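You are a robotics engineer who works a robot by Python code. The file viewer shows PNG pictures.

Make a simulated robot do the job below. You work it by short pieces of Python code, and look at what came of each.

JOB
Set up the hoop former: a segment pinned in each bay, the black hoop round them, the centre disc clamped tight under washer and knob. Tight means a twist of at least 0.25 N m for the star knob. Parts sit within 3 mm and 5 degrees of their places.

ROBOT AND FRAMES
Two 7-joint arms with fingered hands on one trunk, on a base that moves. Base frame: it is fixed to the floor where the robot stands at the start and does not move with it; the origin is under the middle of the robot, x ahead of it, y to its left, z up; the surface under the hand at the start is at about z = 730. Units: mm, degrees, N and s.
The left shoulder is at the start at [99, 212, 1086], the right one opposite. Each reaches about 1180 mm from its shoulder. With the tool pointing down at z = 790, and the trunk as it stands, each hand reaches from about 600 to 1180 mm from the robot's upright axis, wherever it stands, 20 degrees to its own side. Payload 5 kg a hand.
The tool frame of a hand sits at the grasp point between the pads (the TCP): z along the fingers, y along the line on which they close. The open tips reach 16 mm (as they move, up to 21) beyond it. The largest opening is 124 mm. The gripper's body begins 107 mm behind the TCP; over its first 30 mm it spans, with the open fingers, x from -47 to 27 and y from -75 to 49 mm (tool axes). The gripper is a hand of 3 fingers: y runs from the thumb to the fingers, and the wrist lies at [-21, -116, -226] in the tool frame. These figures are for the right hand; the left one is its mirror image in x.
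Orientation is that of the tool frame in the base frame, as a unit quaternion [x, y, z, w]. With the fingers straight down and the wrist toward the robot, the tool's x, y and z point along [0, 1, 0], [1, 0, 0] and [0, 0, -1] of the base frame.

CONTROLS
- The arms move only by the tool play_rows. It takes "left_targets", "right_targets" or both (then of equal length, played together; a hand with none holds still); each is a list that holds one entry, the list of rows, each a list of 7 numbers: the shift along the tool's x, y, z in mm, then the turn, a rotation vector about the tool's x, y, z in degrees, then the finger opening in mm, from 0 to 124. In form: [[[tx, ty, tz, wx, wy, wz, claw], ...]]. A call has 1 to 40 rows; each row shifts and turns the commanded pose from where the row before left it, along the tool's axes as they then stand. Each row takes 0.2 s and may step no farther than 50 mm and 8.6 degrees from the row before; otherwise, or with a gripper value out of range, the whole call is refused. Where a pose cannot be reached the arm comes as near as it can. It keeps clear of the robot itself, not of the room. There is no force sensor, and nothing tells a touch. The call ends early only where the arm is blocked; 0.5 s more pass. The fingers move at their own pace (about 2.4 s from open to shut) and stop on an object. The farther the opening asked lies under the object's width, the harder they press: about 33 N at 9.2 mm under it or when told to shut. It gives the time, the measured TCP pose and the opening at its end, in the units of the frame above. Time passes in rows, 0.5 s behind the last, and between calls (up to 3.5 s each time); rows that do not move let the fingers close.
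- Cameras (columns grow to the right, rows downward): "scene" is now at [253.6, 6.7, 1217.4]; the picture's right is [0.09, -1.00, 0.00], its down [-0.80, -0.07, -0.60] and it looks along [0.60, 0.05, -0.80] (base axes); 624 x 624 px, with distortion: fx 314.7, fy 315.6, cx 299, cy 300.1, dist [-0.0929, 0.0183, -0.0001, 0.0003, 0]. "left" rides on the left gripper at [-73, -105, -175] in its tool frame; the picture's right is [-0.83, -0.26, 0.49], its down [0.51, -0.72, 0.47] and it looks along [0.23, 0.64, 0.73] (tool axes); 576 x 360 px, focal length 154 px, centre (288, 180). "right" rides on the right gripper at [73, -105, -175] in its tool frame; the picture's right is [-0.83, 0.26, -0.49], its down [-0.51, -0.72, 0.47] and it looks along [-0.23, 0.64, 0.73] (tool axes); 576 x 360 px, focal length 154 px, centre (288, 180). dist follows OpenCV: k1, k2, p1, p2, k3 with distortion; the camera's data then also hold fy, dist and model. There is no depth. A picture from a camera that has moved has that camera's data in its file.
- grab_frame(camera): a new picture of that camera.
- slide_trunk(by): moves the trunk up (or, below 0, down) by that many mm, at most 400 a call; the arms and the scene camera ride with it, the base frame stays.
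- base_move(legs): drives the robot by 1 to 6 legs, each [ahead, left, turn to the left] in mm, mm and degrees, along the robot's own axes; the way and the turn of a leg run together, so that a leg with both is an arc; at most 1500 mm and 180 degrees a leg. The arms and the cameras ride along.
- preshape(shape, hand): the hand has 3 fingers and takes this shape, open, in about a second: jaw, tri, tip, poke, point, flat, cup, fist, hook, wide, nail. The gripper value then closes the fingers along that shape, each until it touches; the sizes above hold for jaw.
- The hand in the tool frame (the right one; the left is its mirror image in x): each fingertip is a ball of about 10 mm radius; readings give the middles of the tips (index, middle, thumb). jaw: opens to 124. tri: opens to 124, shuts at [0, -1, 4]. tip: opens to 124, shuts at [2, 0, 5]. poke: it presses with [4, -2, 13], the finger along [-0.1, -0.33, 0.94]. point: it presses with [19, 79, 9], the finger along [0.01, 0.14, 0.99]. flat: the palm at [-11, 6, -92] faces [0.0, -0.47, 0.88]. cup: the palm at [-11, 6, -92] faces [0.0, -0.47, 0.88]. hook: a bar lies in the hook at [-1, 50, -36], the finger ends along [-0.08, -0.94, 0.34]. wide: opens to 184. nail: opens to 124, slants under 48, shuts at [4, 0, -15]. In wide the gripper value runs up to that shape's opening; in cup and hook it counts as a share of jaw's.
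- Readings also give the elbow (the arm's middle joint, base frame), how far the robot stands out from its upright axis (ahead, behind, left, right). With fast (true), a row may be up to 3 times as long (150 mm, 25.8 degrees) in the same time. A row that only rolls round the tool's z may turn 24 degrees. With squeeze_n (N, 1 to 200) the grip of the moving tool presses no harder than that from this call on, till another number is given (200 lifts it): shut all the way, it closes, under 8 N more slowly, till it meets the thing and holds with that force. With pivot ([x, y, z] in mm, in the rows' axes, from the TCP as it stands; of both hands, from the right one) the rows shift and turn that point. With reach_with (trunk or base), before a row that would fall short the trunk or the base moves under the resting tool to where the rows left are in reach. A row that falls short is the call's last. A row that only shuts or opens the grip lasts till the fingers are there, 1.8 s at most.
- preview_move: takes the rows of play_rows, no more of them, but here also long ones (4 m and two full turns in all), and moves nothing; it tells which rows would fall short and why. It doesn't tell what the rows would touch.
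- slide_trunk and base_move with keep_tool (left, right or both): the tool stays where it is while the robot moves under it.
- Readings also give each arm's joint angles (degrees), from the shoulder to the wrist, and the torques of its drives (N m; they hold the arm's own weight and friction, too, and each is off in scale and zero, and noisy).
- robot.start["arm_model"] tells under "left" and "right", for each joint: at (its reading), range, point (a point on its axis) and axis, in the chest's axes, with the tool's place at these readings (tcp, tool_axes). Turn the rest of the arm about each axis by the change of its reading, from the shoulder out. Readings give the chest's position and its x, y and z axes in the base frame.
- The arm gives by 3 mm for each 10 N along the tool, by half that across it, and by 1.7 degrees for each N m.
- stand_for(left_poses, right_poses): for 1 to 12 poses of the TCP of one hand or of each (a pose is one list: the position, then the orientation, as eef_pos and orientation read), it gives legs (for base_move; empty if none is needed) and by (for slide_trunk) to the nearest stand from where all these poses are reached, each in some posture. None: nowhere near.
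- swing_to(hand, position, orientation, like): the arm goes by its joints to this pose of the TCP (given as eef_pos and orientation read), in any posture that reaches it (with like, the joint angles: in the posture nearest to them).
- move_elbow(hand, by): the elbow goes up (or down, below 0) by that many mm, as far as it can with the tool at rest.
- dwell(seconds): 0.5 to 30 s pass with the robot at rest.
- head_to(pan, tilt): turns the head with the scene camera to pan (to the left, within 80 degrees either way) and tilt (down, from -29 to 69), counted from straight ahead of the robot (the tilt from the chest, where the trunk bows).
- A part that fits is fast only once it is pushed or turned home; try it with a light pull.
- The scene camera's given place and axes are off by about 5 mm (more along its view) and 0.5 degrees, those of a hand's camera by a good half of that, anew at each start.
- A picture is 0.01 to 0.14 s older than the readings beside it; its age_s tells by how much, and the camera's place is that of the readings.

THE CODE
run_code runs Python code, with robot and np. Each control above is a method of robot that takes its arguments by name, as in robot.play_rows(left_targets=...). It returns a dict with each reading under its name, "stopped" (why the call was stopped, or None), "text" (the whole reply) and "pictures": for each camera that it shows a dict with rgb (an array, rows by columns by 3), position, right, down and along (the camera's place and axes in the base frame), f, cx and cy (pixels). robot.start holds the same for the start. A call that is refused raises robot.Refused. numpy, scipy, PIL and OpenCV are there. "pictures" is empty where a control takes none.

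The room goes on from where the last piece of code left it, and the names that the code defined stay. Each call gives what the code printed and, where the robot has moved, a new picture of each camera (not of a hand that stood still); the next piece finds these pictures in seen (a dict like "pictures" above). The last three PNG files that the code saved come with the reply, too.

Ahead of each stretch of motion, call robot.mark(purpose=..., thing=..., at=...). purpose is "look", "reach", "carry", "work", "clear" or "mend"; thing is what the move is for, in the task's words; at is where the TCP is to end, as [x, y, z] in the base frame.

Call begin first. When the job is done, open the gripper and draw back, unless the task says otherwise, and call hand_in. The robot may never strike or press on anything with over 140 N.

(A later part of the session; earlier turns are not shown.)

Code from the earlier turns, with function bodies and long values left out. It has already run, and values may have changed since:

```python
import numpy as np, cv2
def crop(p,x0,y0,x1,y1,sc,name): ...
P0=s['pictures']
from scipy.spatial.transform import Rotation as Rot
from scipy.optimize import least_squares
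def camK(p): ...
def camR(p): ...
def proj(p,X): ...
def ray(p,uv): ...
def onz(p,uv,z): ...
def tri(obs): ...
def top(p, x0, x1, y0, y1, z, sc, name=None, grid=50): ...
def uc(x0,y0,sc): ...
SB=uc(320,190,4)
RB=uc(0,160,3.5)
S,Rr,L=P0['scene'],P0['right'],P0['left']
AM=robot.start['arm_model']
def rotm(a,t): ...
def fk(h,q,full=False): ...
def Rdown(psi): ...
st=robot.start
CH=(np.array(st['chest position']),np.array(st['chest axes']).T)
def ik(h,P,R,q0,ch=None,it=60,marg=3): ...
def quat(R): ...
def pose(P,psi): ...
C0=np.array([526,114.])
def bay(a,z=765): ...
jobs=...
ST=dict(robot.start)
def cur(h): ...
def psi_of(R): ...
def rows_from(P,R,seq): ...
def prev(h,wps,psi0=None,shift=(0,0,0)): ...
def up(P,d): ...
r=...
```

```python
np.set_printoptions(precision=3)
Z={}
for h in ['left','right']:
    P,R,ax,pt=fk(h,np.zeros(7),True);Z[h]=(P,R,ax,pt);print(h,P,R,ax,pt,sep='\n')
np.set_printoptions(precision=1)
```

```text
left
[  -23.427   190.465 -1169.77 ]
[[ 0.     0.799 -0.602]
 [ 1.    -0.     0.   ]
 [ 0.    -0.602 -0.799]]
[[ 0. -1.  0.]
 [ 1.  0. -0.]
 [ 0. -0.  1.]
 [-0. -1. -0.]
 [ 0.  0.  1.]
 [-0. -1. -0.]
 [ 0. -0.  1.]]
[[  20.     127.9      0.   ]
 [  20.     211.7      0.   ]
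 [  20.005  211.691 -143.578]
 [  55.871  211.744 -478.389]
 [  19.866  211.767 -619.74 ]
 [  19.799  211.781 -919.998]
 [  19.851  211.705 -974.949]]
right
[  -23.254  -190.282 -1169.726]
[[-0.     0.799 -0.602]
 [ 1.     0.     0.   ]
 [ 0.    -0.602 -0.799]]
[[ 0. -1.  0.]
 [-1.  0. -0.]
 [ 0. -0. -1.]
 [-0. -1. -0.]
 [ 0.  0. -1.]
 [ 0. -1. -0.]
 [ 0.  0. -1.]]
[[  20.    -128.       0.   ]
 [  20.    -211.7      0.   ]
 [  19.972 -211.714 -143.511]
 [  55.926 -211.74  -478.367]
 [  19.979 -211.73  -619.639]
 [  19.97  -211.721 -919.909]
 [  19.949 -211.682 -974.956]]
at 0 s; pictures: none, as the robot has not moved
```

```python
def ikall(h,P,R,ch=None,n=72):
    ch=ch or CH; s=1 if h=='left' else -1
    Pc=ch[1].T@(np.asarray(P,float)-ch[0]);Rc=ch[1].T@R
    Sh=np.array([20,s*211.7,0]);P0_,R0_=Z[h][0],Z[h][1]
    W0=np.array([20,s*211.7,-920.]);Rh=Rc@R0_.T
    W=Pc+Rh@(W0-P0_);d=np.linalg.norm(W-Sh)
    a=np.array([36,0,-478.4]);b=np.array([-36,0,-441.6]);la,lb=np.linalg.norm(a),np.linalg.norm(b)
    c=(d*d-la*la-lb*lb)/(2*la*lb)
    if abs(c)>1: return np.zeros((0,7)),np.zeros((0,3)),np.zeros(0)
    q4=np.arccos(c)+np.arctan(36/478.4)+np.arctan(36/441.6)
    R4=rotm([0,-1,0],q4);w=a+R4@b;w/=np.linalg.norm(w);u=(W-Sh)/d
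    R1=Rot.align_vectors([u],[w])[0]
    sw=np.linspace(0,2*np.pi,n,endpoint=False)
    Rs=Rot.from_rotvec(sw[:,None]*u)*R1
    e=Rs.as_euler('YXZ',degrees=True)
    E=(Sh+Rs.apply(a))@ch[1].T+ch[0]
    Rw=(Rs*Rot.from_matrix(R4)).inv()*Rot.from_matrix(Rh)
    f=Rw.as_euler('ZYZ',degrees=True)
    wr=lambda x:(x+180)%360-180
    out=[]
    for e_ in (e,np.c_[e[:,0]+180,180-e[:,1],e[:,2]+180]):
        for f_ in (f,np.c_[f[:,0]+180,-f[:,1],f[:,2]+180]):
            out.append(wr(np.c_[-e_[:,0],s*e_[:,1],s*e_[:,2],np.full(n,np.degrees(q4)),s*f_[:,0],-f_[:,1],s*f_[:,2]]))
    Q=np.vstack(out);E=np.vstack([E]*4)
    rg=np.array(AM[h]['range']);m=np.minimum(Q-rg[:,0],rg[:,1]-Q).min(1)
    return Q,E,m
import warnings;warnings.filterwarnings('ignore')
Q,E,m=ikall('right',*cur('right'));i=np.argmin(abs(Q-AM['right']['at']).sum(1));print(Q[i],E[i],m[i])
def yawmap(h,P,ch=None,zmin=880):
    o=[]
    for br in (1,-1):
        s_=''
        for ps in range(-180,181,10):
            Q,E,m=ikall(h,P,Rdown(ps),ch)
            sg=1 if h=='left' else -1
            k=(Q[:,5]*br>0)&(E[:,2]>zmin)&(sg*(E[:,1]-(ch or CH)[0][1])>150) if len(Q) else []
            mm=m[k].max() if np.any(k) else -1
            s_+=('.' if mm<0 else str(int(min(9,mm/3))))+('|' if ps in(-100,-10,80) else '')
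        o.append(s_)
    return o
pl={'A':[776,-102,750],'B':[612,-165,750],'F':[480,-103,750],'G':[511,-246,750],'C':[679,-308,750],'D':[698,-510,750],'E':[817,-278,750],'knob':[735,-190,750],'ctr':[526,114,800]}
for a in [24,-24,-71,-114,-154,161,113,70]: pl['bay%d'%a]=bay(a)
for dx in (0,150,300):
    print('back',dx)
    for k,P in pl.items(): print('%8s'%k,*yawmap('right',np.array(P)+[dx,0,0]),sep='   ')
```

```text
[ 129.    33.4  -65.9  106.3 -116.3  100.6 -115.7] [ 515.1 -448.7 1122.5] 14.376717267955769
back 0
       A   655555556|667789999|999971389|9999999876   65431.013|467789999|999999999|9999999876
       B   887676666|656543322|223345158|9999999998   88765420.|.14543322|223345678|9999999998
       F   888776654|33210....|......011|2345667778   888776654|20..0....|......011|2345667778
       G   887666543|2100.....|...001234|5667888888   88766531.|.000.....|...001234|5667888888
       C   665555555|566766666|667836999|9999999866   66431..03|566766666|667899999|9999999866
       D   555555677|899999999|987999999|9998876655   542123577|899999999|999999999|9998876655
       E   444445566|678999999|999336999|9999976554   421.01356|678999999|999999999|9999876554
    knob   666555556|667789888|889962599|9999999876   66531..12|467789888|889999999|9999999876
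     ctr   999887766|656676654|333333455|2689999999   999887653|2..024654|333333455|6789999999
   bay24   987653211|123567899|888888981|5999999999   987653210|..1357899|888888999|9999999999
  bay-24   998877777|777788876|665666761|6999999999   998876420|..1357876|665666789|9999999999
  bay-71   999888777|777765433|222233451|4899999999   999887642|0..135433|222233456|7899999999
 bay-114   999998878|765543210|00..00122|0456789999   999998865|31..13210|00..00122|3456789999
 bay-154   999999877|666543210|0.....001|2145677899   999999877|531..0210|0.....001|2345677899
  bay161   99987652.|.....0243|221111123|4456789999   99987652.|.....0243|221111123|4456789999
  bay113   9876.....|.......36|655545566|6479999999   9876.....|.......36|655545566|7899999999
   bay70   8763.....|.....1467|877777887|4699999998   8763.....|.....1467|877777889|9999999998
back 150
       A   ......356|678999999|999505999|9998......   ......356|678999999|999999999|9998......
       B   665555566|677889999|999961499|9999999876   66431.013|477889999|999999999|9999999876
       F   888776666|666765444|334456327|9999999998   88876420.|.13565444|334456789|9999999998
       G   766556556|656665544|556673799|9999999887   766431..1|356665544|556678999|9999999887
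       C   444445556|778999999|997148999|9999876544   310.12456|778999999|999999999|9999876543
       D   246655667|899999999|866899999|9863....02   246655667|899999999|999999999|9753....02
       E   ......466|799999999|981289999|7.........   ......466|799999999|999999999|7.........
    knob   222334556|778999999|999415999|9999864322   10.013556|778999999|999999999|9999764321
     ctr   877654335|566778899|999999814|8999999998   87765320.|024678899|999999999|9999999988
   bay24   .........|..3577999|999999437|999999875.   .........|..3577999|999999999|999999875.
  bay-24   665433345|677789999|999998138|9999999986   665420..1|357789999|999999999|9999999876
  bay-71   876666666|777788999|999999426|9999999998   8766421.0|235788999|999999999|9999999998
 bay-114   998776777|777778776|655667833|8999999999   99876531.|.13468776|655667889|9999999999
 bay-154   999887777|777787765|544555670|5999999999   999886531|..0246765|544555678|9999999999
  bay161   998766433|224567887|766667784|4899999999   998766431|..0246887|766667789|9999999999
  bay113   76.......|....15678|999999983|6999999987   76.......|....15678|999999999|9999999987
   bay70   .........|....26789|999999915|899999876.   .........|....26789|999999999|999999876.
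back 300
       A   .........|....79999|96158....|..........   .........|....79999|99998....|..........
       B   ...123456|778999999|999416999|999963....   ...123456|778999999|999999999|999863....
       F   655555556|667889999|999970389|9999999876   65431.013|467889999|999999999|9999999876
       G   544455566|778999999|999515999|9999987655   5310.1246|778999999|999999999|9999987655
       C   .......67|899999999|960499997|..........   .......67|899999999|999999997|..........
       D   ........2|999999996|78996....|..........   ........2|999999999|99996....|..........
       E   .........|.....3786|54.......|..........   .........|.....3788|74.......|..........
    knob   .........|.89999999|9703899..|..........   .........|.89999999|9999999..|..........
     ctr   .........|.25789999|999995269|9999987...   .........|.25789999|999999999|9999987...
   bay24   .........|.....6889|999961599|97........   .........|.....6889|999999999|97........
  bay-24   .........|..5789999|999942699|9996......   .........|..5789999|999999999|9996......
  bay-71   ......135|667899999|999970499|999998651.   ......135|667899999|999999999|999998641.
 bay-114   655445555|667889999|999996159|9999999876   65431..13|467889999|999999999|9999999866
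 bay-154   766555556|677789999|999999337|9999999987   766531..0|346789999|999999999|9999999887
  bay161   63.......|.24678999|999999626|9999999876   63.......|.24678999|999999999|9999999876
  bay113   .........|.....6789|999999248|999987....   .........|.....6789|999999999|999987....
   bay70   .........|......778|999994369|987.......   .........|......778|999999999|987.......
at 0 s; pictures: none, as the robot has not moved
```

```python
print('mallet base',*tri([(S,SB(686,64)),(Rr,RB(1158,318))]))
print('mallet2 base',*tri([(S,SB(1001,47)),(Rr,RB(1298,346))]))
print('ring1',*tri([(S,SB(701,211)),(Rr,RB(1122,446))]))
print('ring2',*tri([(S,SB(881,197)),(Rr,RB(1210,455))]))
print('blk corner near',*tri([(S,SB(650,258)),(Rr,RB(1079,486))]))
print('blk corner far',*tri([(S,SB(597,177)),(Rr,RB(1088,402))]))
b=tri([(S,SB(686,64)),(Rr,RB(1158,318))])[0]
for z in (1000,1030,1060,1100): print(z,proj(S,[b[0],b[1],z]))
print(onz(S,SB(555,262),730),onz(S,SB(615,322),730),onz(S,SB(650,258),785),onz(S,SB(597,177),785))
top(S,440,900,-580,-30,730,2.4,'a.png')
top(Rr,440,900,-580,-30,758,2.4,'b.png')
top(L,340,760,250,620,757,3,'c.png')
```

```text
mallet base [ 884.4 -382.9  786.3] [array([-1.4,  0.6]), array([0.8, 0.2])]
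mallet2 base [ 939.8 -607.1  782.5] [array([-0.6,  0.3]), array([0.4, 0.1])]
ring1 [ 756.7 -352.8  786.7] [array([-1.4,  0.5]), array([0.8, 0.3])]
ring2 [ 781.4 -461.5  785.7] [array([-1.2,  0.5]), array([0.7, 0.2])]
blk corner near [ 715.2 -311.9  789.3] [array([-1.9,  0.6]), array([1.2, 0.5])]
blk corner far [ 778.1 -305.5  787.2] [array([-0.1,  0. ]), array([0., 0.])]
1000 [540.9 110.9]
1030 [550.3  93.4]
1060 [560.5  74.4]
1100 [575.9  46.1]
[ 772.3 -304.3  730. ] [ 729.6 -327.7  730. ] [ 722.  -319.7  785. ] [ 780.8 -307.2  785. ]
at 0 s; pictures: a.png, b.png, c.png
```

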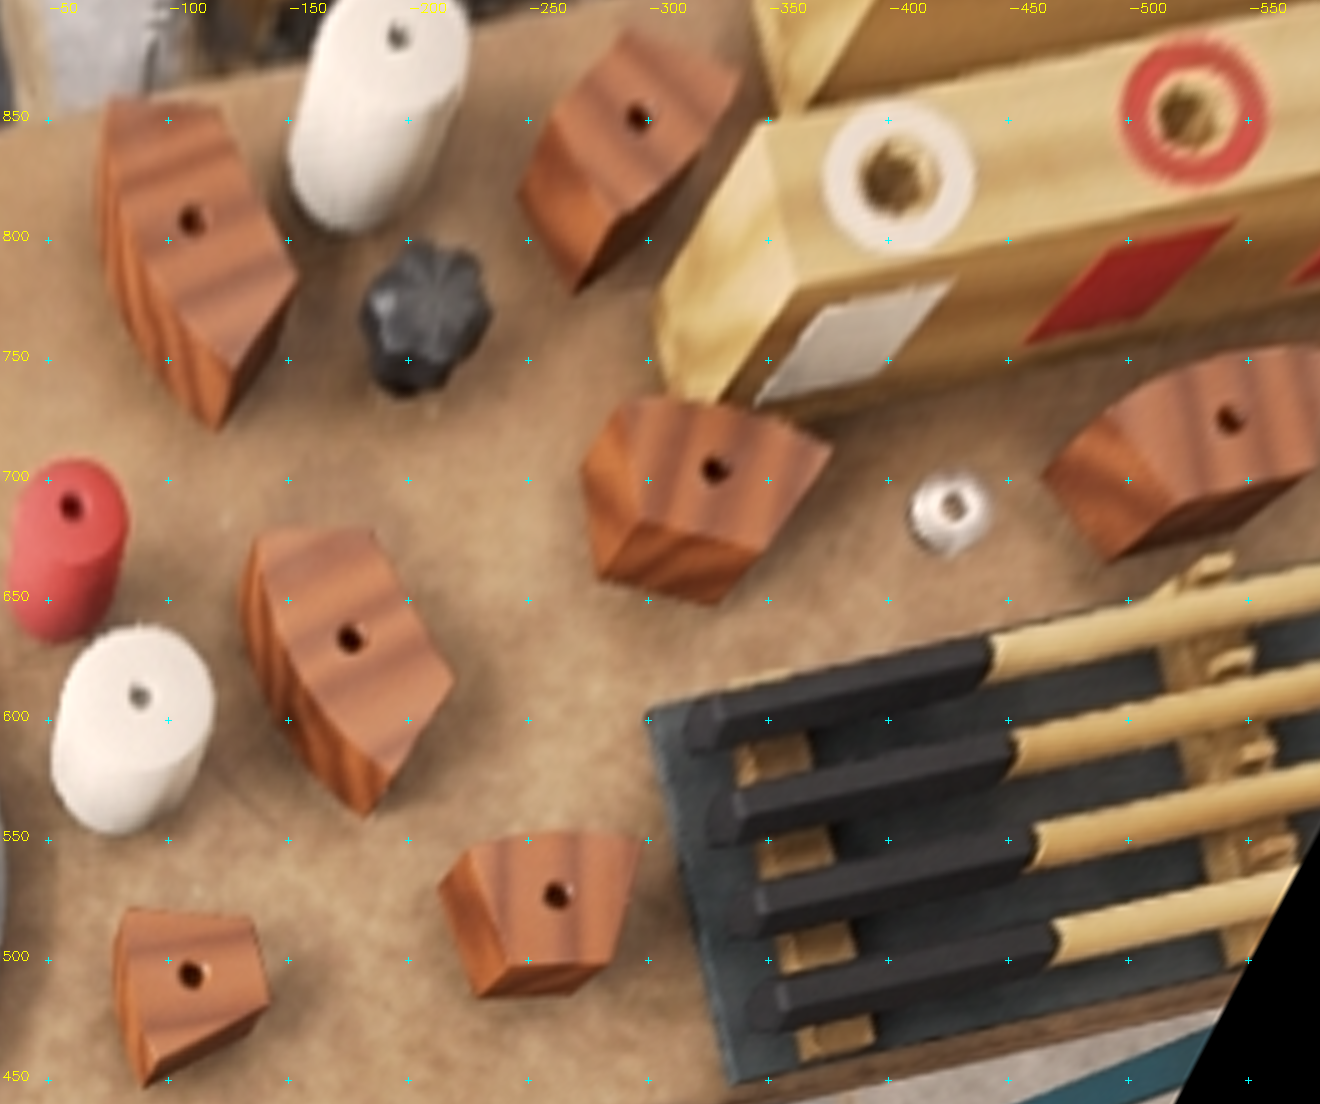

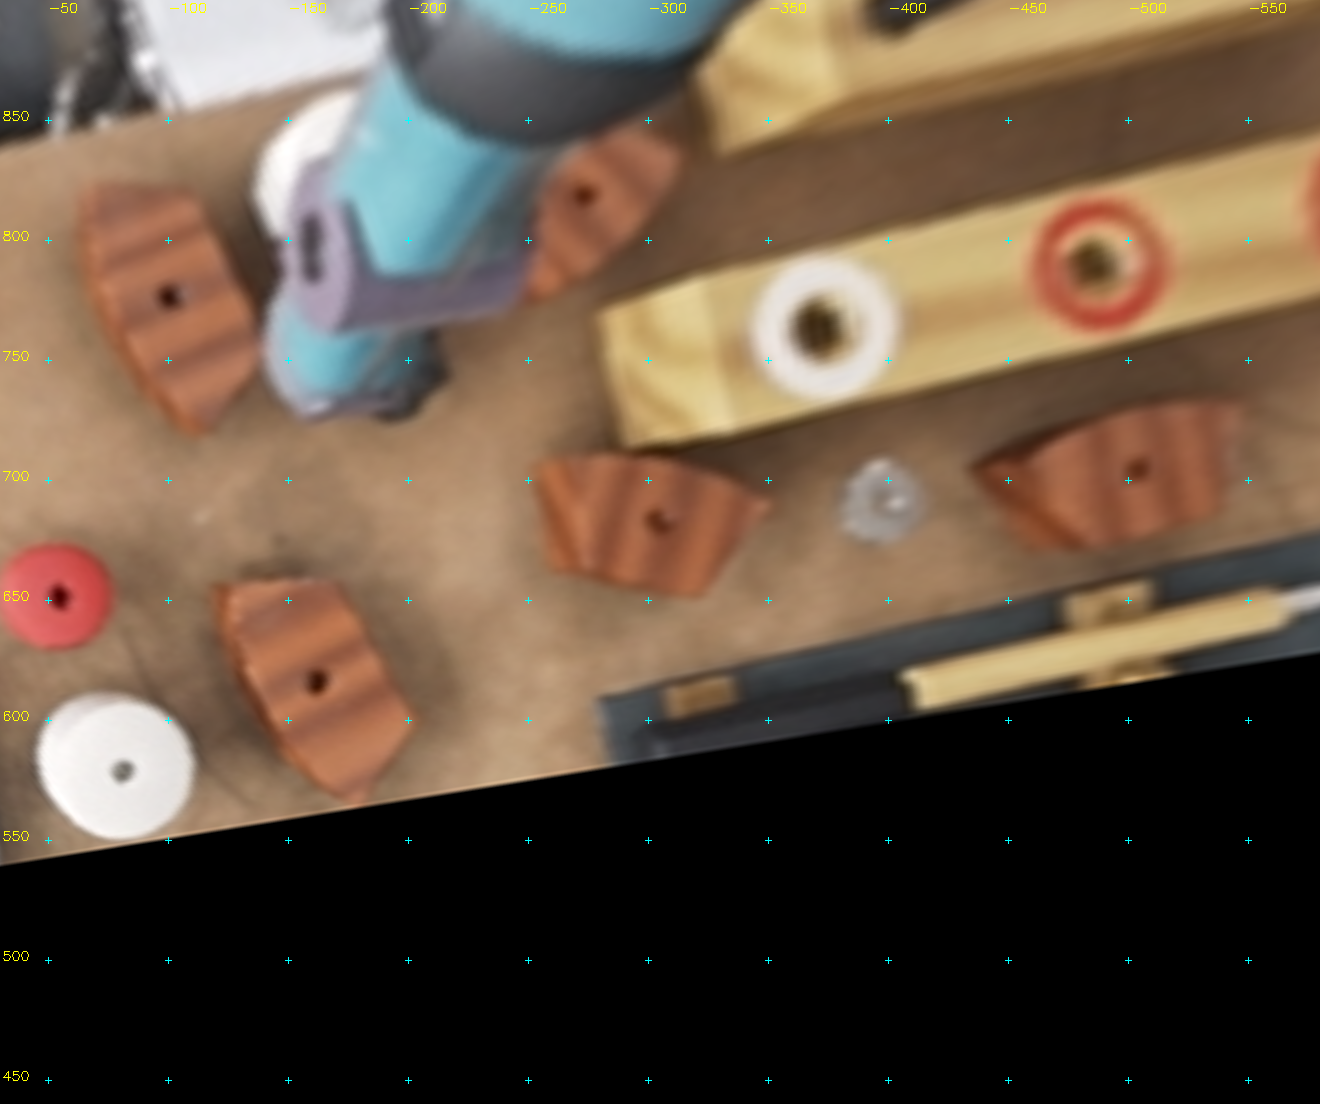

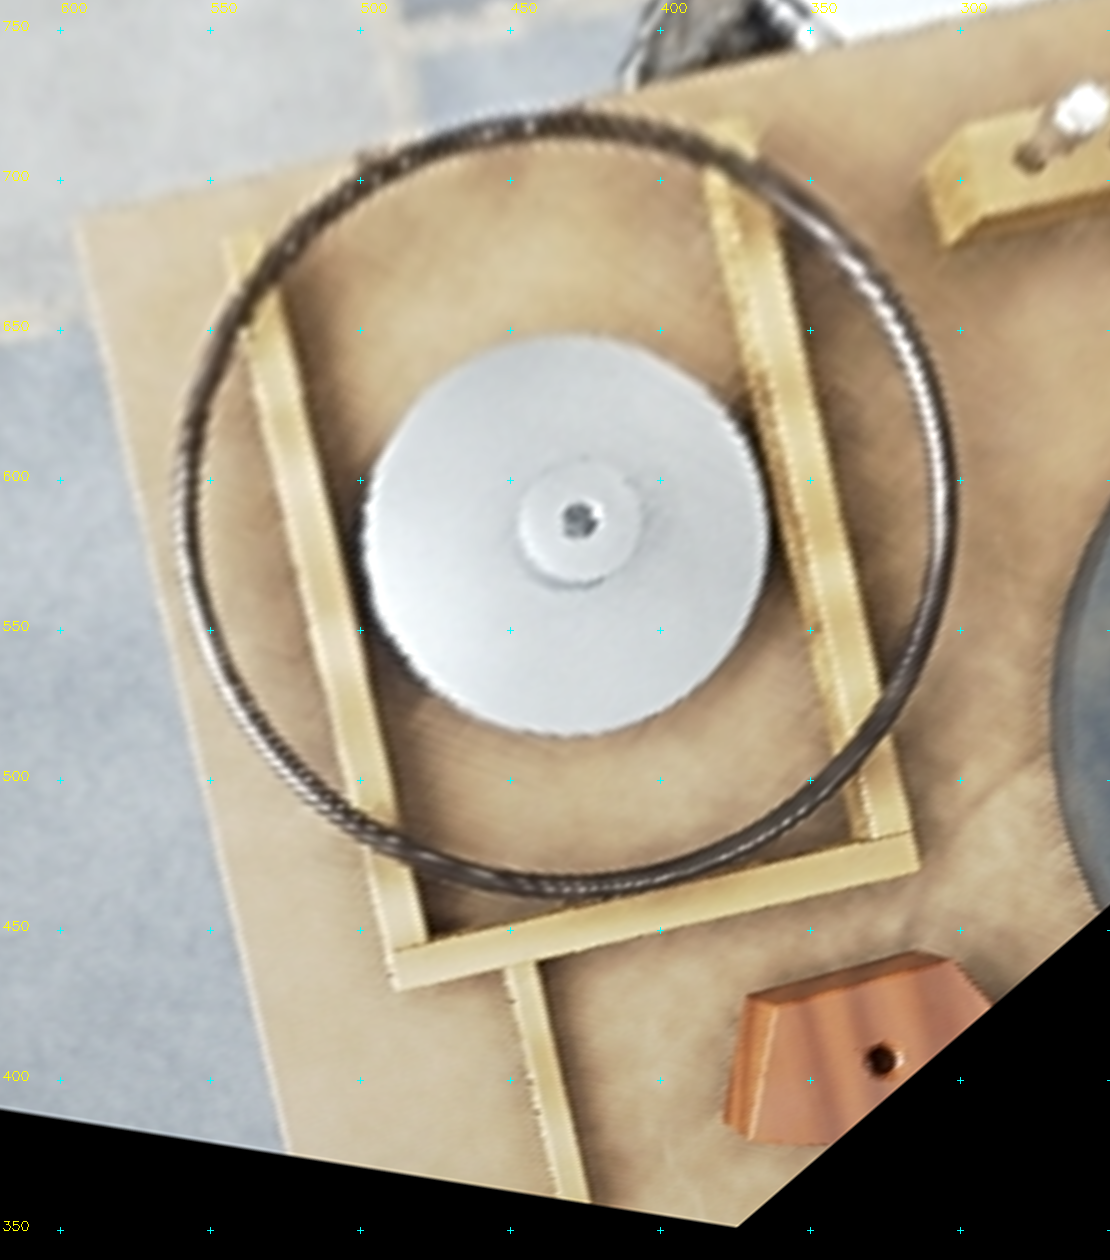

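```python
import pickle,copy
LOG=[]
def upd(r):
    global CH
    for k,v in r.items():
        if k not in('pictures','text'): ST[k]=v
    if 'chest position' in r: CH=(np.array(r['chest position']),np.array(r['chest axes']).T)
    if r.get('stopped'): print('STOPPED:',r['stopped'])
    return r
def snap(tag,cams=('scene','right','left')):
    o={}
    for c in cams:
        r=robot.grab_frame(camera=c); p=dict(r['pictures'][c]); p['cam']=c;p['tag']=tag;p['st']=copy.deepcopy({k:v for k,v in ST.items() if k not in('pictures','arm_model','text')})
        p['id']=len(LOG);LOG.append(p);o[c]=p
    return o
for c in P0:
    p=dict(P0[c]);p['cam']=c;p['tag']='start';p['st']={k:v for k,v in robot.start.items() if k not in('pictures','arm_model','text')};p['id']=len(LOG);LOG.append(p)
robot.mark(purpose='reach',thing='segment',at=[511,-246,860])
r=upd(robot.base_move(legs=[[-150,0,0]]));print(r['text'])
V=snap('back')
Q,E,m=ikall('right',[511,-246,860],Rdown(1))
k=(Q[:,5]<0)&(m>0)
for q,e,mm in zip(Q[k],E[k],m[k]): print(q,e,round(mm))
```

```text
t: 2.0
left_eef_pos: [447.9, 592.7, 1026.6]
left_orientation: [0.708, 0.706, -0.001, -0.001]
left_width: 123.5
left_shape: jaw
left_fingertips: [[-9.3, 70.7, 4.2], [15.6, 71.1, 4.3], [-0.4, -72.6, 1.6]]
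left_joint angles: [44.2, 72.4, 29.6, 111.2, 75.5, -95.0, 11.9]
left_joint torques: [17.46, 37.55, 14.13, 1.77, 0.03, 1.12, 0.12]
left_elbow: [-1.0, 673.3, 965.0]
right_eef_pos: [616.4, -48.9, 1080.8]
right_orientation: [0.707, 0.707, 0.001, 0.001]
right_width: 123.8
right_shape: jaw
right_fingertips: [[9.1, 71.3, 3.8], [-15.3, 72.2, 5.4], [0.4, -72.2, 1.7]]
right_joint angles: [127.5, 32.9, -63.8, 106.3, -117.3, 102.1, -116.5]
right_joint torques: [44.4, 1.58, 16.45, -0.43, -0.94, -0.96, 0.44]
right_elbow: [367.1, -445.0, 1114.4]
trunk travel left (down, up): [-275.0, 289.0]
robot x, y, heading: [-148.6, -0.0, -0.2]
stands out: [862.0, 297.0, 753.0, 532.0]
chest position: [-65.8, -0.3, 1099.1]
chest axes: [[0.807, -0.0016, -0.5906], [0.002, 1.0, 0.0], [0.5906, -0.0011, 0.807]]
head pan, tilt: [5.0, 53.2]
[ 169.9   58.3 -141.8  130.8   58.7  -53.6   80.3] [ 164.2 -607.7 1253.5] 0
[ 164.    61.6 -134.3  130.8   58.6  -57.6   77.3] [ 162.4 -620.8 1221.1] 6
[ 156.6   64.4 -125.3  130.8   58.3  -61.6   74.5] [ 161.  -631.  1187.6] 13
[ 147.5   66.6 -114.5  130.8   57.8  -65.6   71.7] [ 159.9 -638.3 1153.3] 13
[ 136.7   67.9 -102.2  130.8   57.1  -69.6   69. ] [ 159.2 -642.6 1118.6] 13
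[125.   68.4 -88.9 130.8  56.2 -73.5  66.3] [ 158.9 -643.9 1083.5] 13
[113.4  67.8 -75.7 130.8  55.2 -77.4  63.5] [ 159.  -642.1 1048.6] 13
[102.8  66.2 -63.6 130.8  54.  -81.2  60.8] [ 159.5 -637.3 1013.8] 13
[ 94.   63.9 -53.1 130.8  52.6 -84.9  58. ] [ 160.3 -629.5  979.7] 13
[ 86.8  61.  -44.4 130.8  51.  -88.6  55. ] [ 161.6 -618.9  946.3] 13
[ 81.2  57.7 -37.1 130.8  49.2 -92.2  52. ] [ 163.2 -605.3  914.1] 13
[ 76.9  54.1 -31.1 130.8  47.3 -95.7  48.9] [ 165.1 -589.1  883.1] 13
[ 73.4  50.2 -26.  130.8  45.1 -99.1  45.6] [ 167.5 -570.2  853.7] 13
[  70.8   46.2  -21.6  130.8   42.7 -102.4   42.2] [ 170.1 -548.8  826. ] 13
[  68.7   42.1  -17.7  130.8   40.1 -105.5   38.6] [ 173.  -525.2  800.3] 10
[  67.2   37.9  -14.3  130.8   37.3 -108.4   34.8] [ 176.3 -499.4  776.8] 7
[  66.    33.6  -11.2  130.8   34.2 -111.1   30.7] [ 179.7 -471.7  755.7] 4
[  65.1   29.3   -8.3  130.8   30.8 -113.7   26.4] [ 183.5 -442.2  737.1] 1
[  5.8 145.7  11.7 130.8  50.8 -30.2 104.5] [ 181.8 -476.3 1413.7] 1
[  4.5 141.4  14.9 130.8  53.6 -33.9  99.1] [ 178.2 -503.7 1392.2] 6
[  2.9 137.2  18.3 130.8  55.7 -37.8  94.5] [ 174.8 -529.2 1368.3] 10
[  0.8 133.1  22.3 130.8  57.1 -41.7  90.4] [ 171.7 -552.5 1342.3] 13
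[ -2.  129.1  26.8 130.8  58.  -45.6  86.7] [ 168.9 -573.5 1314.4] 13
[ -5.6 125.3  32.  130.8  58.5 -49.6  83.4] [ 166.4 -591.9 1284.7] 13
[-10.1 121.7  38.2 130.8  58.7 -53.6  80.3] [ 164.2 -607.7 1253.5] 13
[-16.  118.4  45.7 130.8  58.6 -57.6  77.3] [ 162.4 -620.8 1221.1] 13
[-23.4 115.6  54.7 130.8  58.3 -61.6  74.5] [ 161.  -631.  1187.6] 13
[-32.5 113.4  65.5 130.8  57.8 -65.6  71.7] [ 159.9 -638.3 1153.3] 13
[-43.3 112.1  77.8 130.8  57.1 -69.6  69. ] [ 159.2 -642.6 1118.6] 13
[-55.  111.6  91.1 130.8  56.2 -73.5  66.3] [ 158.9 -643.9 1083.5] 11
at 2 s; pictures: scene, right, left
```

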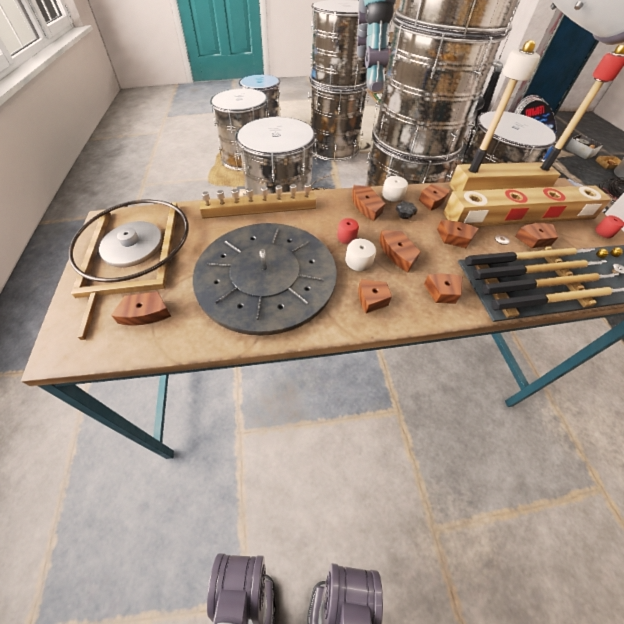

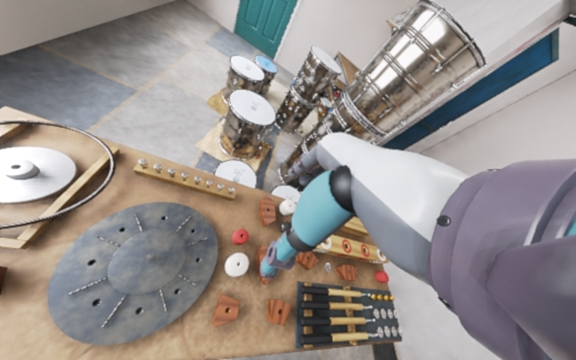

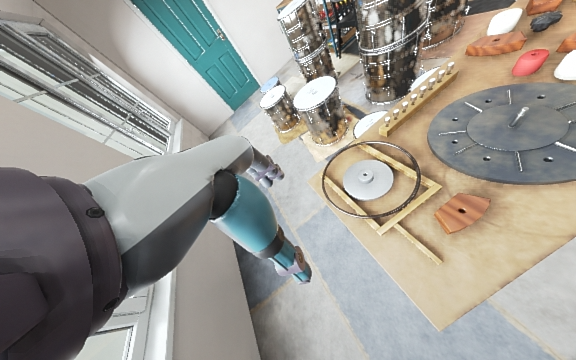

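```python
np.set_printoptions(precision=2)
def relcam(p):
    h=p['cam'];st=p['st']
    if h=='scene':
        P=np.array(st['chest position']);R=np.array(st['chest axes']).T
    else:
        P=np.array(st[h+'_eef_pos']);R=Rot.from_quat(st[h+'_orientation']).as_matrix()
    return R.T@(p['position']-P),Rot.from_matrix(camR(p)@R).as_rotvec(degrees=True)
for p in LOG: print(p['cam'],p['position'],*relcam(p))
r=robot.grab_frame(camera='right');print(r['text']);print({k:v for k,v in r['pictures']['right'].items() if k!='rgb'})
for h in('left','right'):
    for p in LOG:
        if p['cam']==h:
            st=p['st'];P,R=fk(h,st[h+'_joint angles']);Rc=np.array(st['chest axes']).T
            Pw=Rc@P+st['chest position'];print(h,Pw-st[h+'_eef_pos'],(Rc@R).T@(p['position']-Pw))
```

```text
scene [ 253.6    6.7 1217.4] [ 67.89   7.8  196.75] [ 86.   -77.12  60.29]
right [ 660.1   25.1 1257.6] [  72.6 -105.4 -176.3] [  31.83  -48.69 -144.1 ]
left [ 489.9  521.1 1201.3] [ -72.8 -105.  -174.6] [ 31.84  48.88 144.14]
scene [ 105.     6.3 1217.2] [ 68.08   6.94 196.17] [ 86.   -77.12  60.3 ]
right [ 512.5   25.  1257.2] [  73.9  -103.4  -176.69] [  31.94  -48.56 -144.29]
left [ 342.2  520.5 1201.2] [ -72.5  -105.99 -174.3 ] [ 31.85  48.98 144.08]
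taken
{'position': array([ 512.5,   25. , 1257.2]), 'right': array([ 0.26, -0.83,  0.49]), 'down': array([-0.72, -0.51, -0.47]), 'along': array([ 0.64, -0.23, -0.73]), 'f': 153.8, 'cx': 288.0, 'cy': 180.0, 'age_s': 0.02}
left [0.4  0.12 0.33] [ -72.62 -105.71 -174.19]
left [0.52 0.81 0.1 ] [ -73.32 -106.2  -174.38]
right [-0.98 -1.46  0.02] [  73.93 -105.   -176.  ]
right [ 0.04 -0.59  0.82] [  74.15 -104.29 -175.52]
at 2 s; pictures: none, as the robot has not moved
```

```python
np.set_printoptions(precision=1)
robot.mark(purpose='reach',thing='segment',at=[511,-246,850])
try:
    r=upd(robot.swing_to(hand='right',position=[511,-246,850],orientation=[float(x) for x in quat(Rdown(1))],like=[113.4,67.8,-75.7,130.8,55.2,-77.4,63.5]));print(r['text'])
    V=snap('hoverG',('scene','right'))
except robot.Refused as e: print(e)
```

```text
t: 7.4
left_eef_pos: [447.0, 593.9, 1025.2]
left_orientation: [0.708, 0.706, 0.0, 0.0]
left_width: 123.5
left_shape: jaw
left_fingertips: [[-9.3, 70.7, 4.2], [15.6, 71.1, 4.3], [-0.4, -72.6, 1.6]]
left_joint angles: [44.1, 72.2, 29.6, 111.3, 75.4, -95.0, 11.9]
left_joint torques: [17.87, 37.94, 13.84, 1.44, -0.07, 1.0, 0.15]
left_elbow: [-2.7, 672.7, 965.5]
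right_eef_pos: [510.6, -246.2, 849.7]
right_orientation: [0.701, 0.713, 0.002, -0.001]
right_width: 123.9
right_shape: jaw
right_fingertips: [[9.1, 71.3, 3.8], [-15.3, 72.2, 5.4], [0.4, -72.2, 1.7]]
right_joint angles: [107.6, 67.3, -71.0, 130.7, 53.4, -77.9, 62.7]
right_joint torques: [29.9, 11.18, 17.13, 3.51, -0.78, 0.03, 0.29]
right_elbow: [157.8, -639.3, 1028.8]
trunk travel left (down, up): [-275.0, 289.0]
robot x, y, heading: [-148.8, -0.0, -0.2]
stands out: [756.0, 297.0, 753.0, 724.0]
chest position: [-68.4, 0.6, 1100.4]
chest axes: [[0.8084, -0.0016, -0.5886], [0.002, 1.0, 0.0], [0.5886, -0.0011, 0.8084]]
head pan, tilt: [5.0, 53.2]
at 7 s; pictures: scene, right
```

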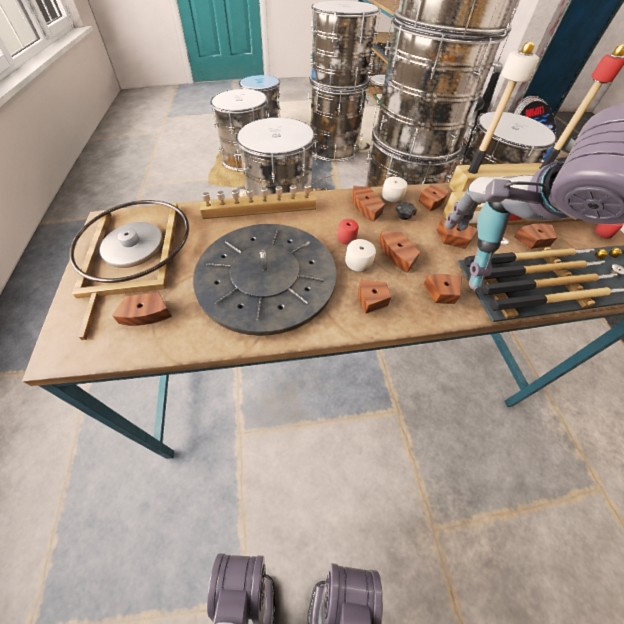

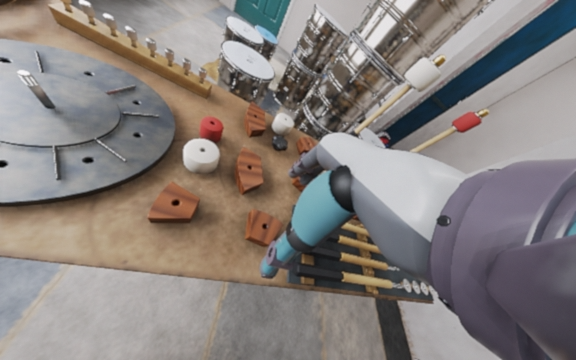

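```python
crop(V['right'],0,0,230,210,6,'a.png')
crop(V['scene'],420,140,600,320,6,'b.png')
crop(V['right'],140,90,360,290,6,'c.png')
```

```text
at 7 s; pictures: a.png, b.png, c.png
```

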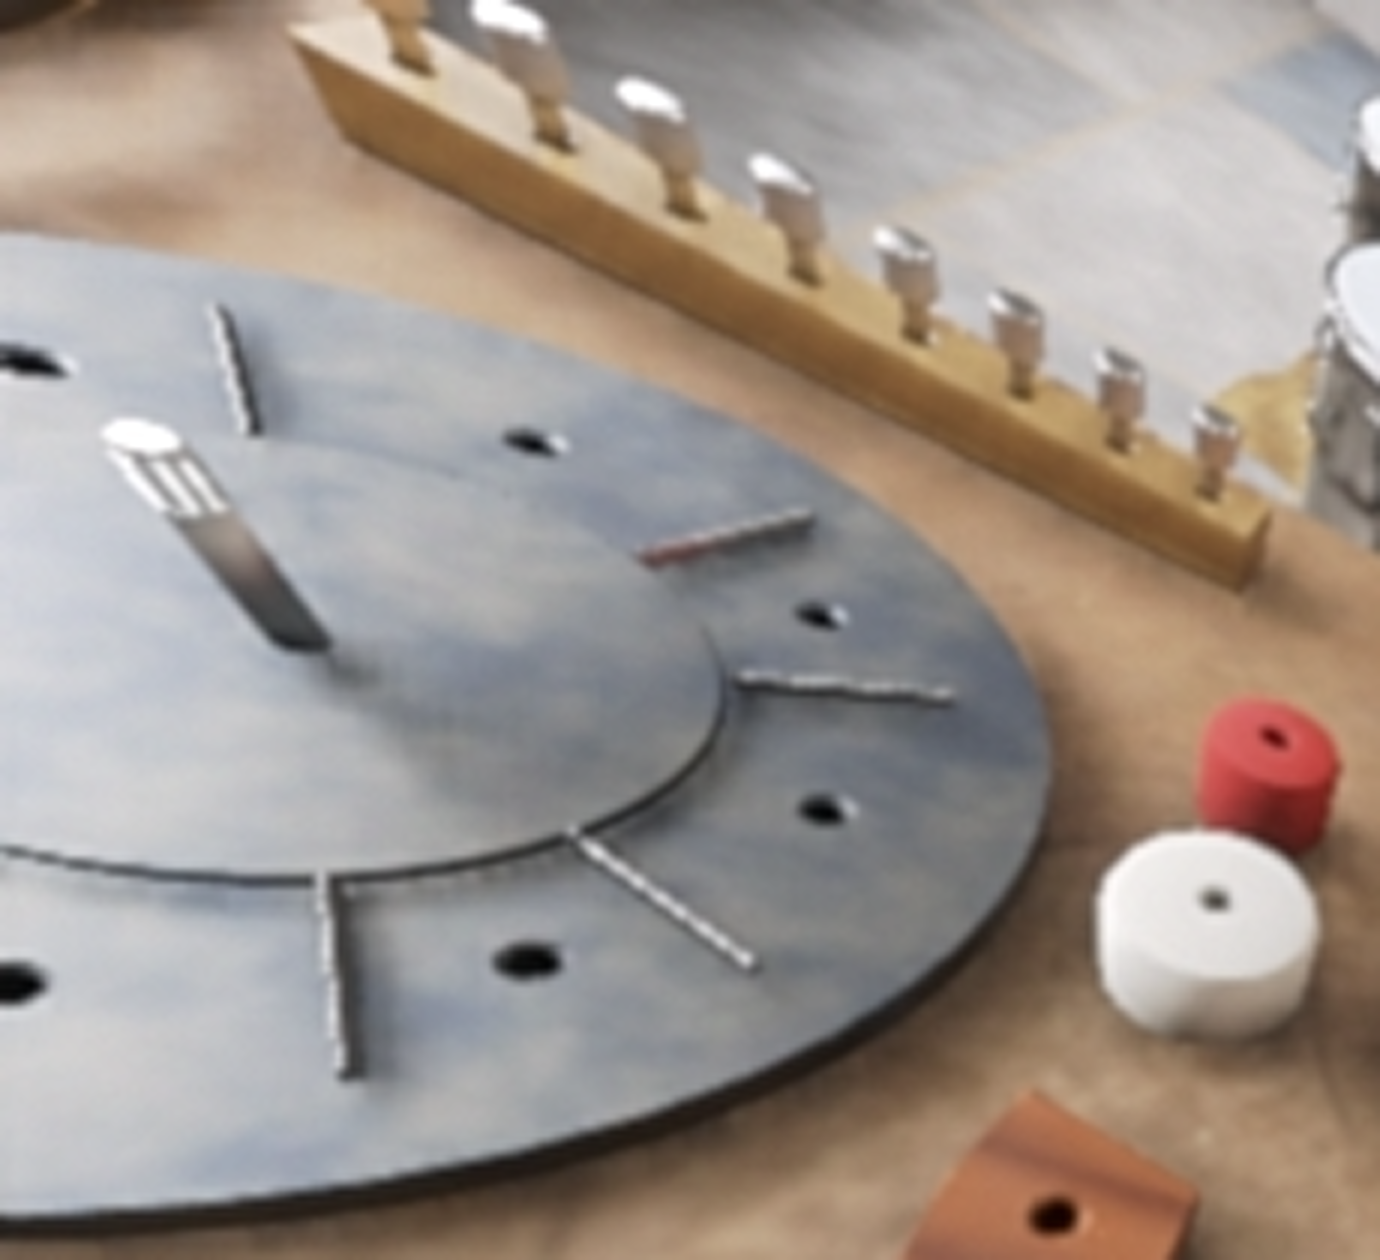

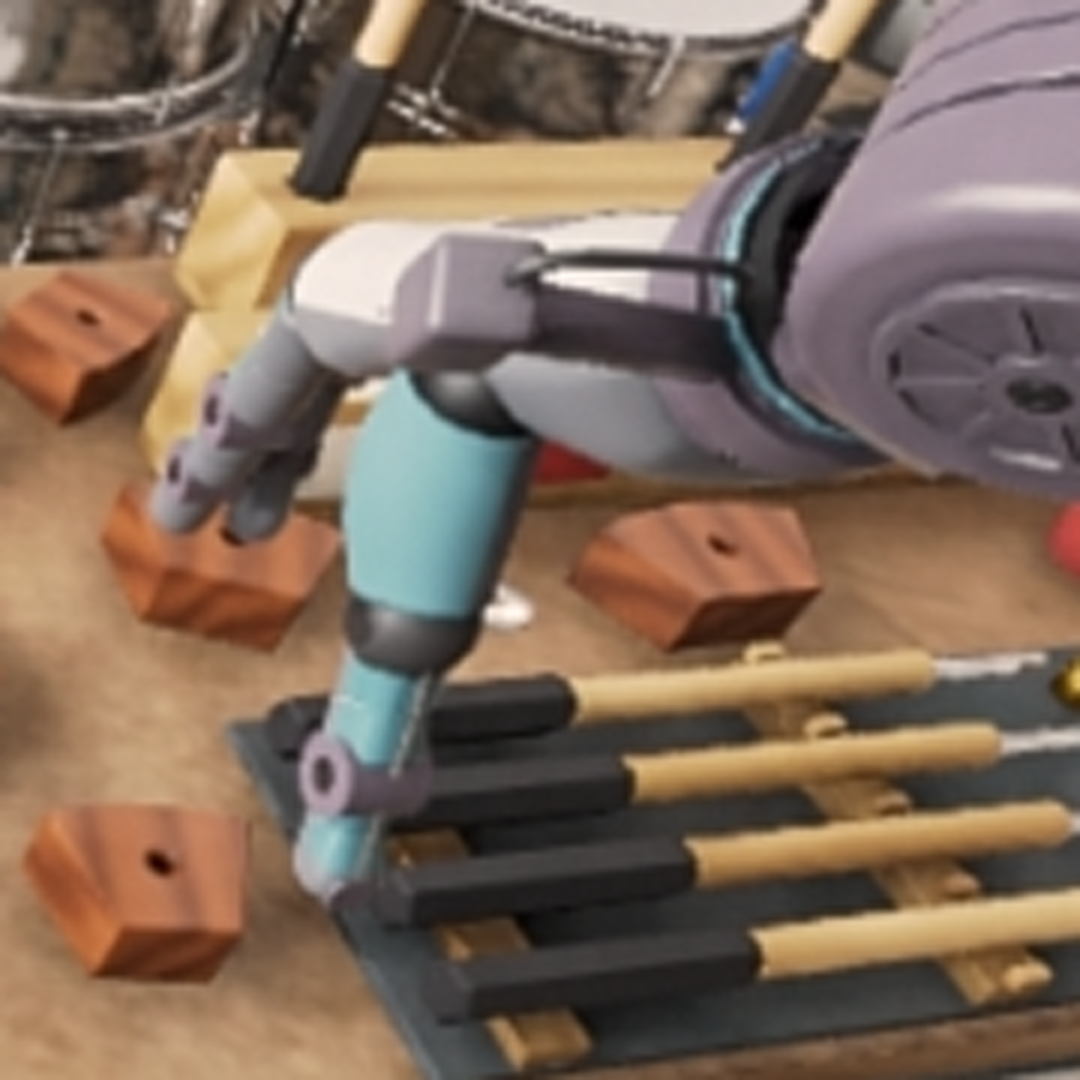

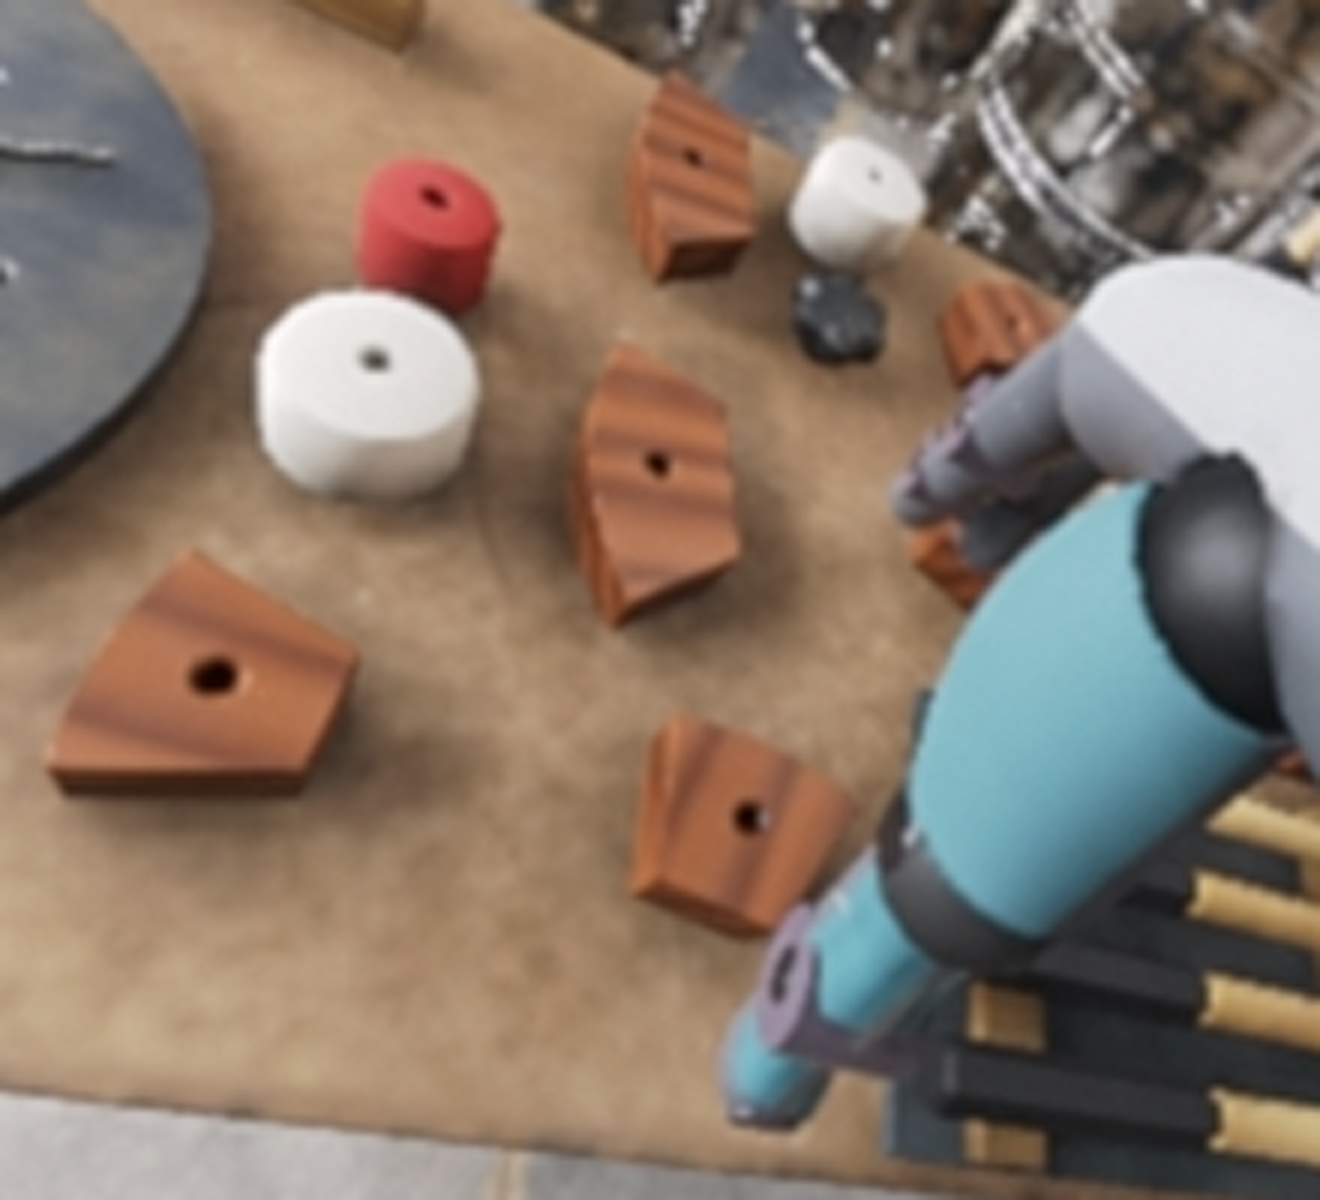

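```python
for p in LOG:
    if p['cam']!='scene': p['cx'],p['cy']=287.5,179.5
MOUNT={c:np.zeros(6) for c in('scene','right','left')};PN={}
def cal(p,m=None,pn=None):
    m=MOUNT[p['cam']] if m is None else m
    pn=PN.get(p['id'],np.zeros(6)) if pn is None else pn
    R=p.get('_R')
    if R is None: R=p['_R']=camR(p)
    d=m+pn
    R2=Rot.from_rotvec(np.radians(d[3:])).as_matrix().T@R
    q=dict(p);q['position']=p['position']+R.T@d[:3];q['right'],q['down'],q['along']=R2
    return q
def gray(p):
    if '_g' not in p: p['_g']=p['rgb'].astype(np.float32)@np.array([.5,.35,.15],np.float32)
    return p['_g']
def blob(p,X,rad=5,srch=4,minc=25):
    q=cal(p);uv=proj(q,X);H,W=p['rgb'].shape[:2]
    if not(6<uv[0]<W-7 and 6<uv[1]<H-7): return None
    # rectified patch on the horizontal plane through X
    s=0.5;e=np.arange(-(rad*2+srch),rad*2+srch+.01,s);gx,gy=np.meshgrid(e,e,indexing='ij')
    G=np.stack([X[0]+gx,X[1]+gy,np.full_like(gx,X[2])],-1);m=proj(q,G).astype(np.float32)
    I=cv2.remap(gray(p),m[...,0],m[...,1],cv2.INTER_CUBIC,borderMode=cv2.BORDER_REPLICATE)
    B=cv2.GaussianBlur(I,(0,0),rad*0.5/s);B=np.where(np.hypot(gx,gy)<=srch,B,1e3)
    i=np.unravel_index(B.argmin(),B.shape);c=np.array([gx[i],gy[i]])
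    if np.hypot(*c)>srch-0.6: return None
    for _ in range(3):
        rr=np.hypot(gx-c[0],gy-c[1]);ring=I[(rr>rad*1.5)&(rr<rad*2)];bg=np.median(ring);lo=I[rr<rad].min()
        if bg-lo<minc or np.percentile(ring,8)<lo+0.45*(bg-lo): return None
        w=np.clip((bg-0.3*(bg-lo))-I,0,0.5*(bg-lo))*(rr<rad*1.5);c=np.array([(w*gx).sum(),(w*gy).sum()])/w.sum()
    return proj(q,X+np.r_[c,0])
BAYA={'E':-23.8,'B':-71,'F':-114.3,'D':-153.7,'C':161,'L':113.4,'G':70.2,'A':24.3}
PT={'h'+k:np.r_[C0+97*np.array([np.cos(np.radians(a)),np.sin(np.radians(a))]),745] for k,a in BAYA.items()}
PT.update({k:np.array(v,float) for k,v in dict(sA=[776,-102,758],sB=[613,-164,758],sC=[680,-306,758],sD=[700,-508,758],sE=[817,-277,758],sF=[480,-103,758],sG=[511,-246,758],sL=[407,329,760],red=[652,-53,772],white=[580,-79,770],white2=[828,-178,772],disc=[584.6,429,771]).items()})
OBS={}
def findobs(p,names=None,srch=8,show=False):
    n=[]
    for k in (names or PT):
        uv=blob(p,PT[k],srch=srch)
        if uv is not None: OBS[(p['id'],k)]=uv;n.append(k)
        else: OBS.pop((p['id'],k),None)
    if show: print(p['id'],p['cam'],n)
for p in LOG: findobs(p,show=True,srch=9)
def ba(verbose=True):
    from scipy.sparse import lil_matrix
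    ids=sorted({i for i,k in OBS});ks=sorted({k for i,k in OBS});cs=list(MOUNT)
    x0=np.concatenate([MOUNT[c] for c in cs]+[PN.get(i,np.zeros(6)) for i in ids]+[PT[k] for k in ks])
    o1=18;o2=18+6*len(ids);ki={k:j for j,k in enumerate(ks)}
    by={i:[k for (j,k) in OBS if j==i] for i in ids}
    sm={'scene':np.array([3,3,5,.4,.4,.4]),'right':np.array([2,2,3,.3,.3,.3]),'left':np.array([2,2,3,.3,.3,.3])};sp=np.array([.6,.6,.6,.06,.06,.06])
    def f(x):
        r=[];X=x[o2:].reshape(-1,3)
        for a,i in enumerate(ids):
            p=LOG[i];c=cs.index(p['cam']);q=cal(p,x[6*c:6*c+6],x[o1+6*a:o1+6*a+6])
            e=((proj(q,X[[ki[k] for k in by[i]]])-np.array([OBS[i,k] for k in by[i]]))/0.25).ravel()
            r.append(np.sign(e)*np.sqrt(4*np.log1p(e*e/4)))
        r.append(np.concatenate([x[6*c:6*c+6]/sm[cs[c]] for c in range(3)]))
        r.append((x[o1:o2].reshape(-1,6)/sp).ravel());r.append((x[o2:]-x0[o2:])/30)
        return np.concatenate(r)
    s=least_squares(f,x0,max_nfev=40);x=s.x
    sd=np.sqrt(np.diag(np.linalg.inv(s.jac.T@s.jac)))
    for c in range(3): MOUNT[cs[c]]=x[6*c:6*c+6]
    for a,i in enumerate(ids): PN[i]=x[o1+6*a:o1+6*a+6]
    for k in ks: PT[k]=x[o2+3*ki[k]:o2+3*ki[k]+3]
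    E={(i,k):np.linalg.norm(proj(cal(LOG[i]),PT[k])-OBS[i,k]) for i,k in OBS}
    print('median px',np.median(list(E.values())).round(2),'bad',[(k,round(e,1)) for k,e in E.items() if e>1])
    if verbose:
        for c in range(3): print(cs[c],np.array2string(MOUNT[cs[c]],precision=2),np.array2string(sd[6*c:6*c+6],precision=2))
        for k in ks: print(k,PT[k],sd[o2+3*ki[k]:o2+3*ki[k]+3],sum(1 for i,j in OBS if j==k))
ba(False)
for p in LOG: findobs(p,srch=4)
ba()
```

```text
0 scene ['hE', 'hB', 'hF', 'hD', 'hC', 'hL', 'hG', 'hA', 'sA', 'sB', 'sC', 'sD', 'sE', 'sF', 'sG', 'sL', 'red', 'white', 'white2', 'disc']
1 right ['hE', 'hB', 'hG', 'hA', 'sA', 'sB', 'sC', 'sD', 'sE', 'red', 'white']
2 left ['hE', 'hG', 'hA', 'sA', 'sL', 'disc']
3 scene ['hE', 'hB', 'hF', 'hD', 'hC', 'hL', 'hG', 'hA', 'sA', 'sB', 'sC', 'sD', 'sE', 'sF', 'sG', 'sL', 'red', 'white', 'white2', 'disc']
4 right ['hE', 'hB', 'hF', 'hD', 'hC', 'hL', 'hG', 'hA', 'sA', 'sC', 'sF', 'sG', 'red', 'white', 'white2', 'disc']
5 left ['hE', 'hB', 'hC', 'hL', 'hG', 'hA', 'sA', 'sL', 'red', 'disc']
6 scene ['hE', 'hB', 'hF', 'hD', 'hC', 'hL', 'hG', 'hA', 'sA', 'sB', 'sC', 'sD', 'sE', 'sF', 'sG', 'sL', 'red', 'white', 'white2', 'disc']
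7 right ['hE', 'hB', 'hF', 'hA', 'sA', 'sB', 'sE', 'sF', 'sG', 'red', 'white', 'white2']
median px 0.1 bad []
median px 0.1 bad []
scene [-1.27  0.46  4.72 -0.14  0.14 -0.28] [1.65 1.73 2.   0.15 0.15 0.12]
right [-0.27  0.46 -2.56 -0.13 -0.11 -0.06] [1.47 1.48 1.96 0.11 0.16 0.11]
left [ 0.32 -1.21  0.54  0.05  0.06 -0.05] [1.59 1.55 2.18 0.18 0.19 0.13]
disc [584.4 427.1 766.1] [2.  1.7 2.1] 6
hA [611.2 153.1 745.3] [1.9 1.7 2. ] 8
hB [554.1  21.  744.7] [1.8 1.7 2. ] 7
hC [430.9 143.8 745.1] [1.8 1.7 1.9] 5
hD [436.2  69.8 745. ] [1.8 1.7 2. ] 4
hE [611.4  72.8 745. ] [1.9 1.7 2. ] 7
hF [482.9  24.7 744.7] [1.8 1.7 2. ] 5
hG [554.  205.1 745.2] [1.9 1.7 2. ] 7
hL [483.  201.3 745.4] [1.8 1.7 2. ] 5
red [648.3 -52.7 772.4] [1.9 1.8 2.1] 7
sA [ 772.2 -101.6  757.6] [2.  1.9 2.2] 8
sB [ 612.2 -163.9  756.6] [1.9 1.8 2.2] 5
sC [ 678.  -306.3  757.6] [2.1 2.  2.4] 5
sD [ 700.9 -510.1  755.6] [2.3 2.4 2.8] 4
sE [ 814.7 -275.4  757.2] [2.3 2.1 2.5] 5
sF [ 480.5 -102.4  756.6] [1.8 1.7 2.1] 5
sG [ 512.  -245.1  757.1] [2.  1.8 2.3] 5
sL [407.  325.5 757.8] [1.9 1.6 2. ] 5
white [577.1 -78.8 772.7] [1.8 1.7 2. ] 6
white2 [ 824.6 -174.4  773.3] [2.6 2.  2.5] 5
at 7 s; pictures: none, as the robot has not moved
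```

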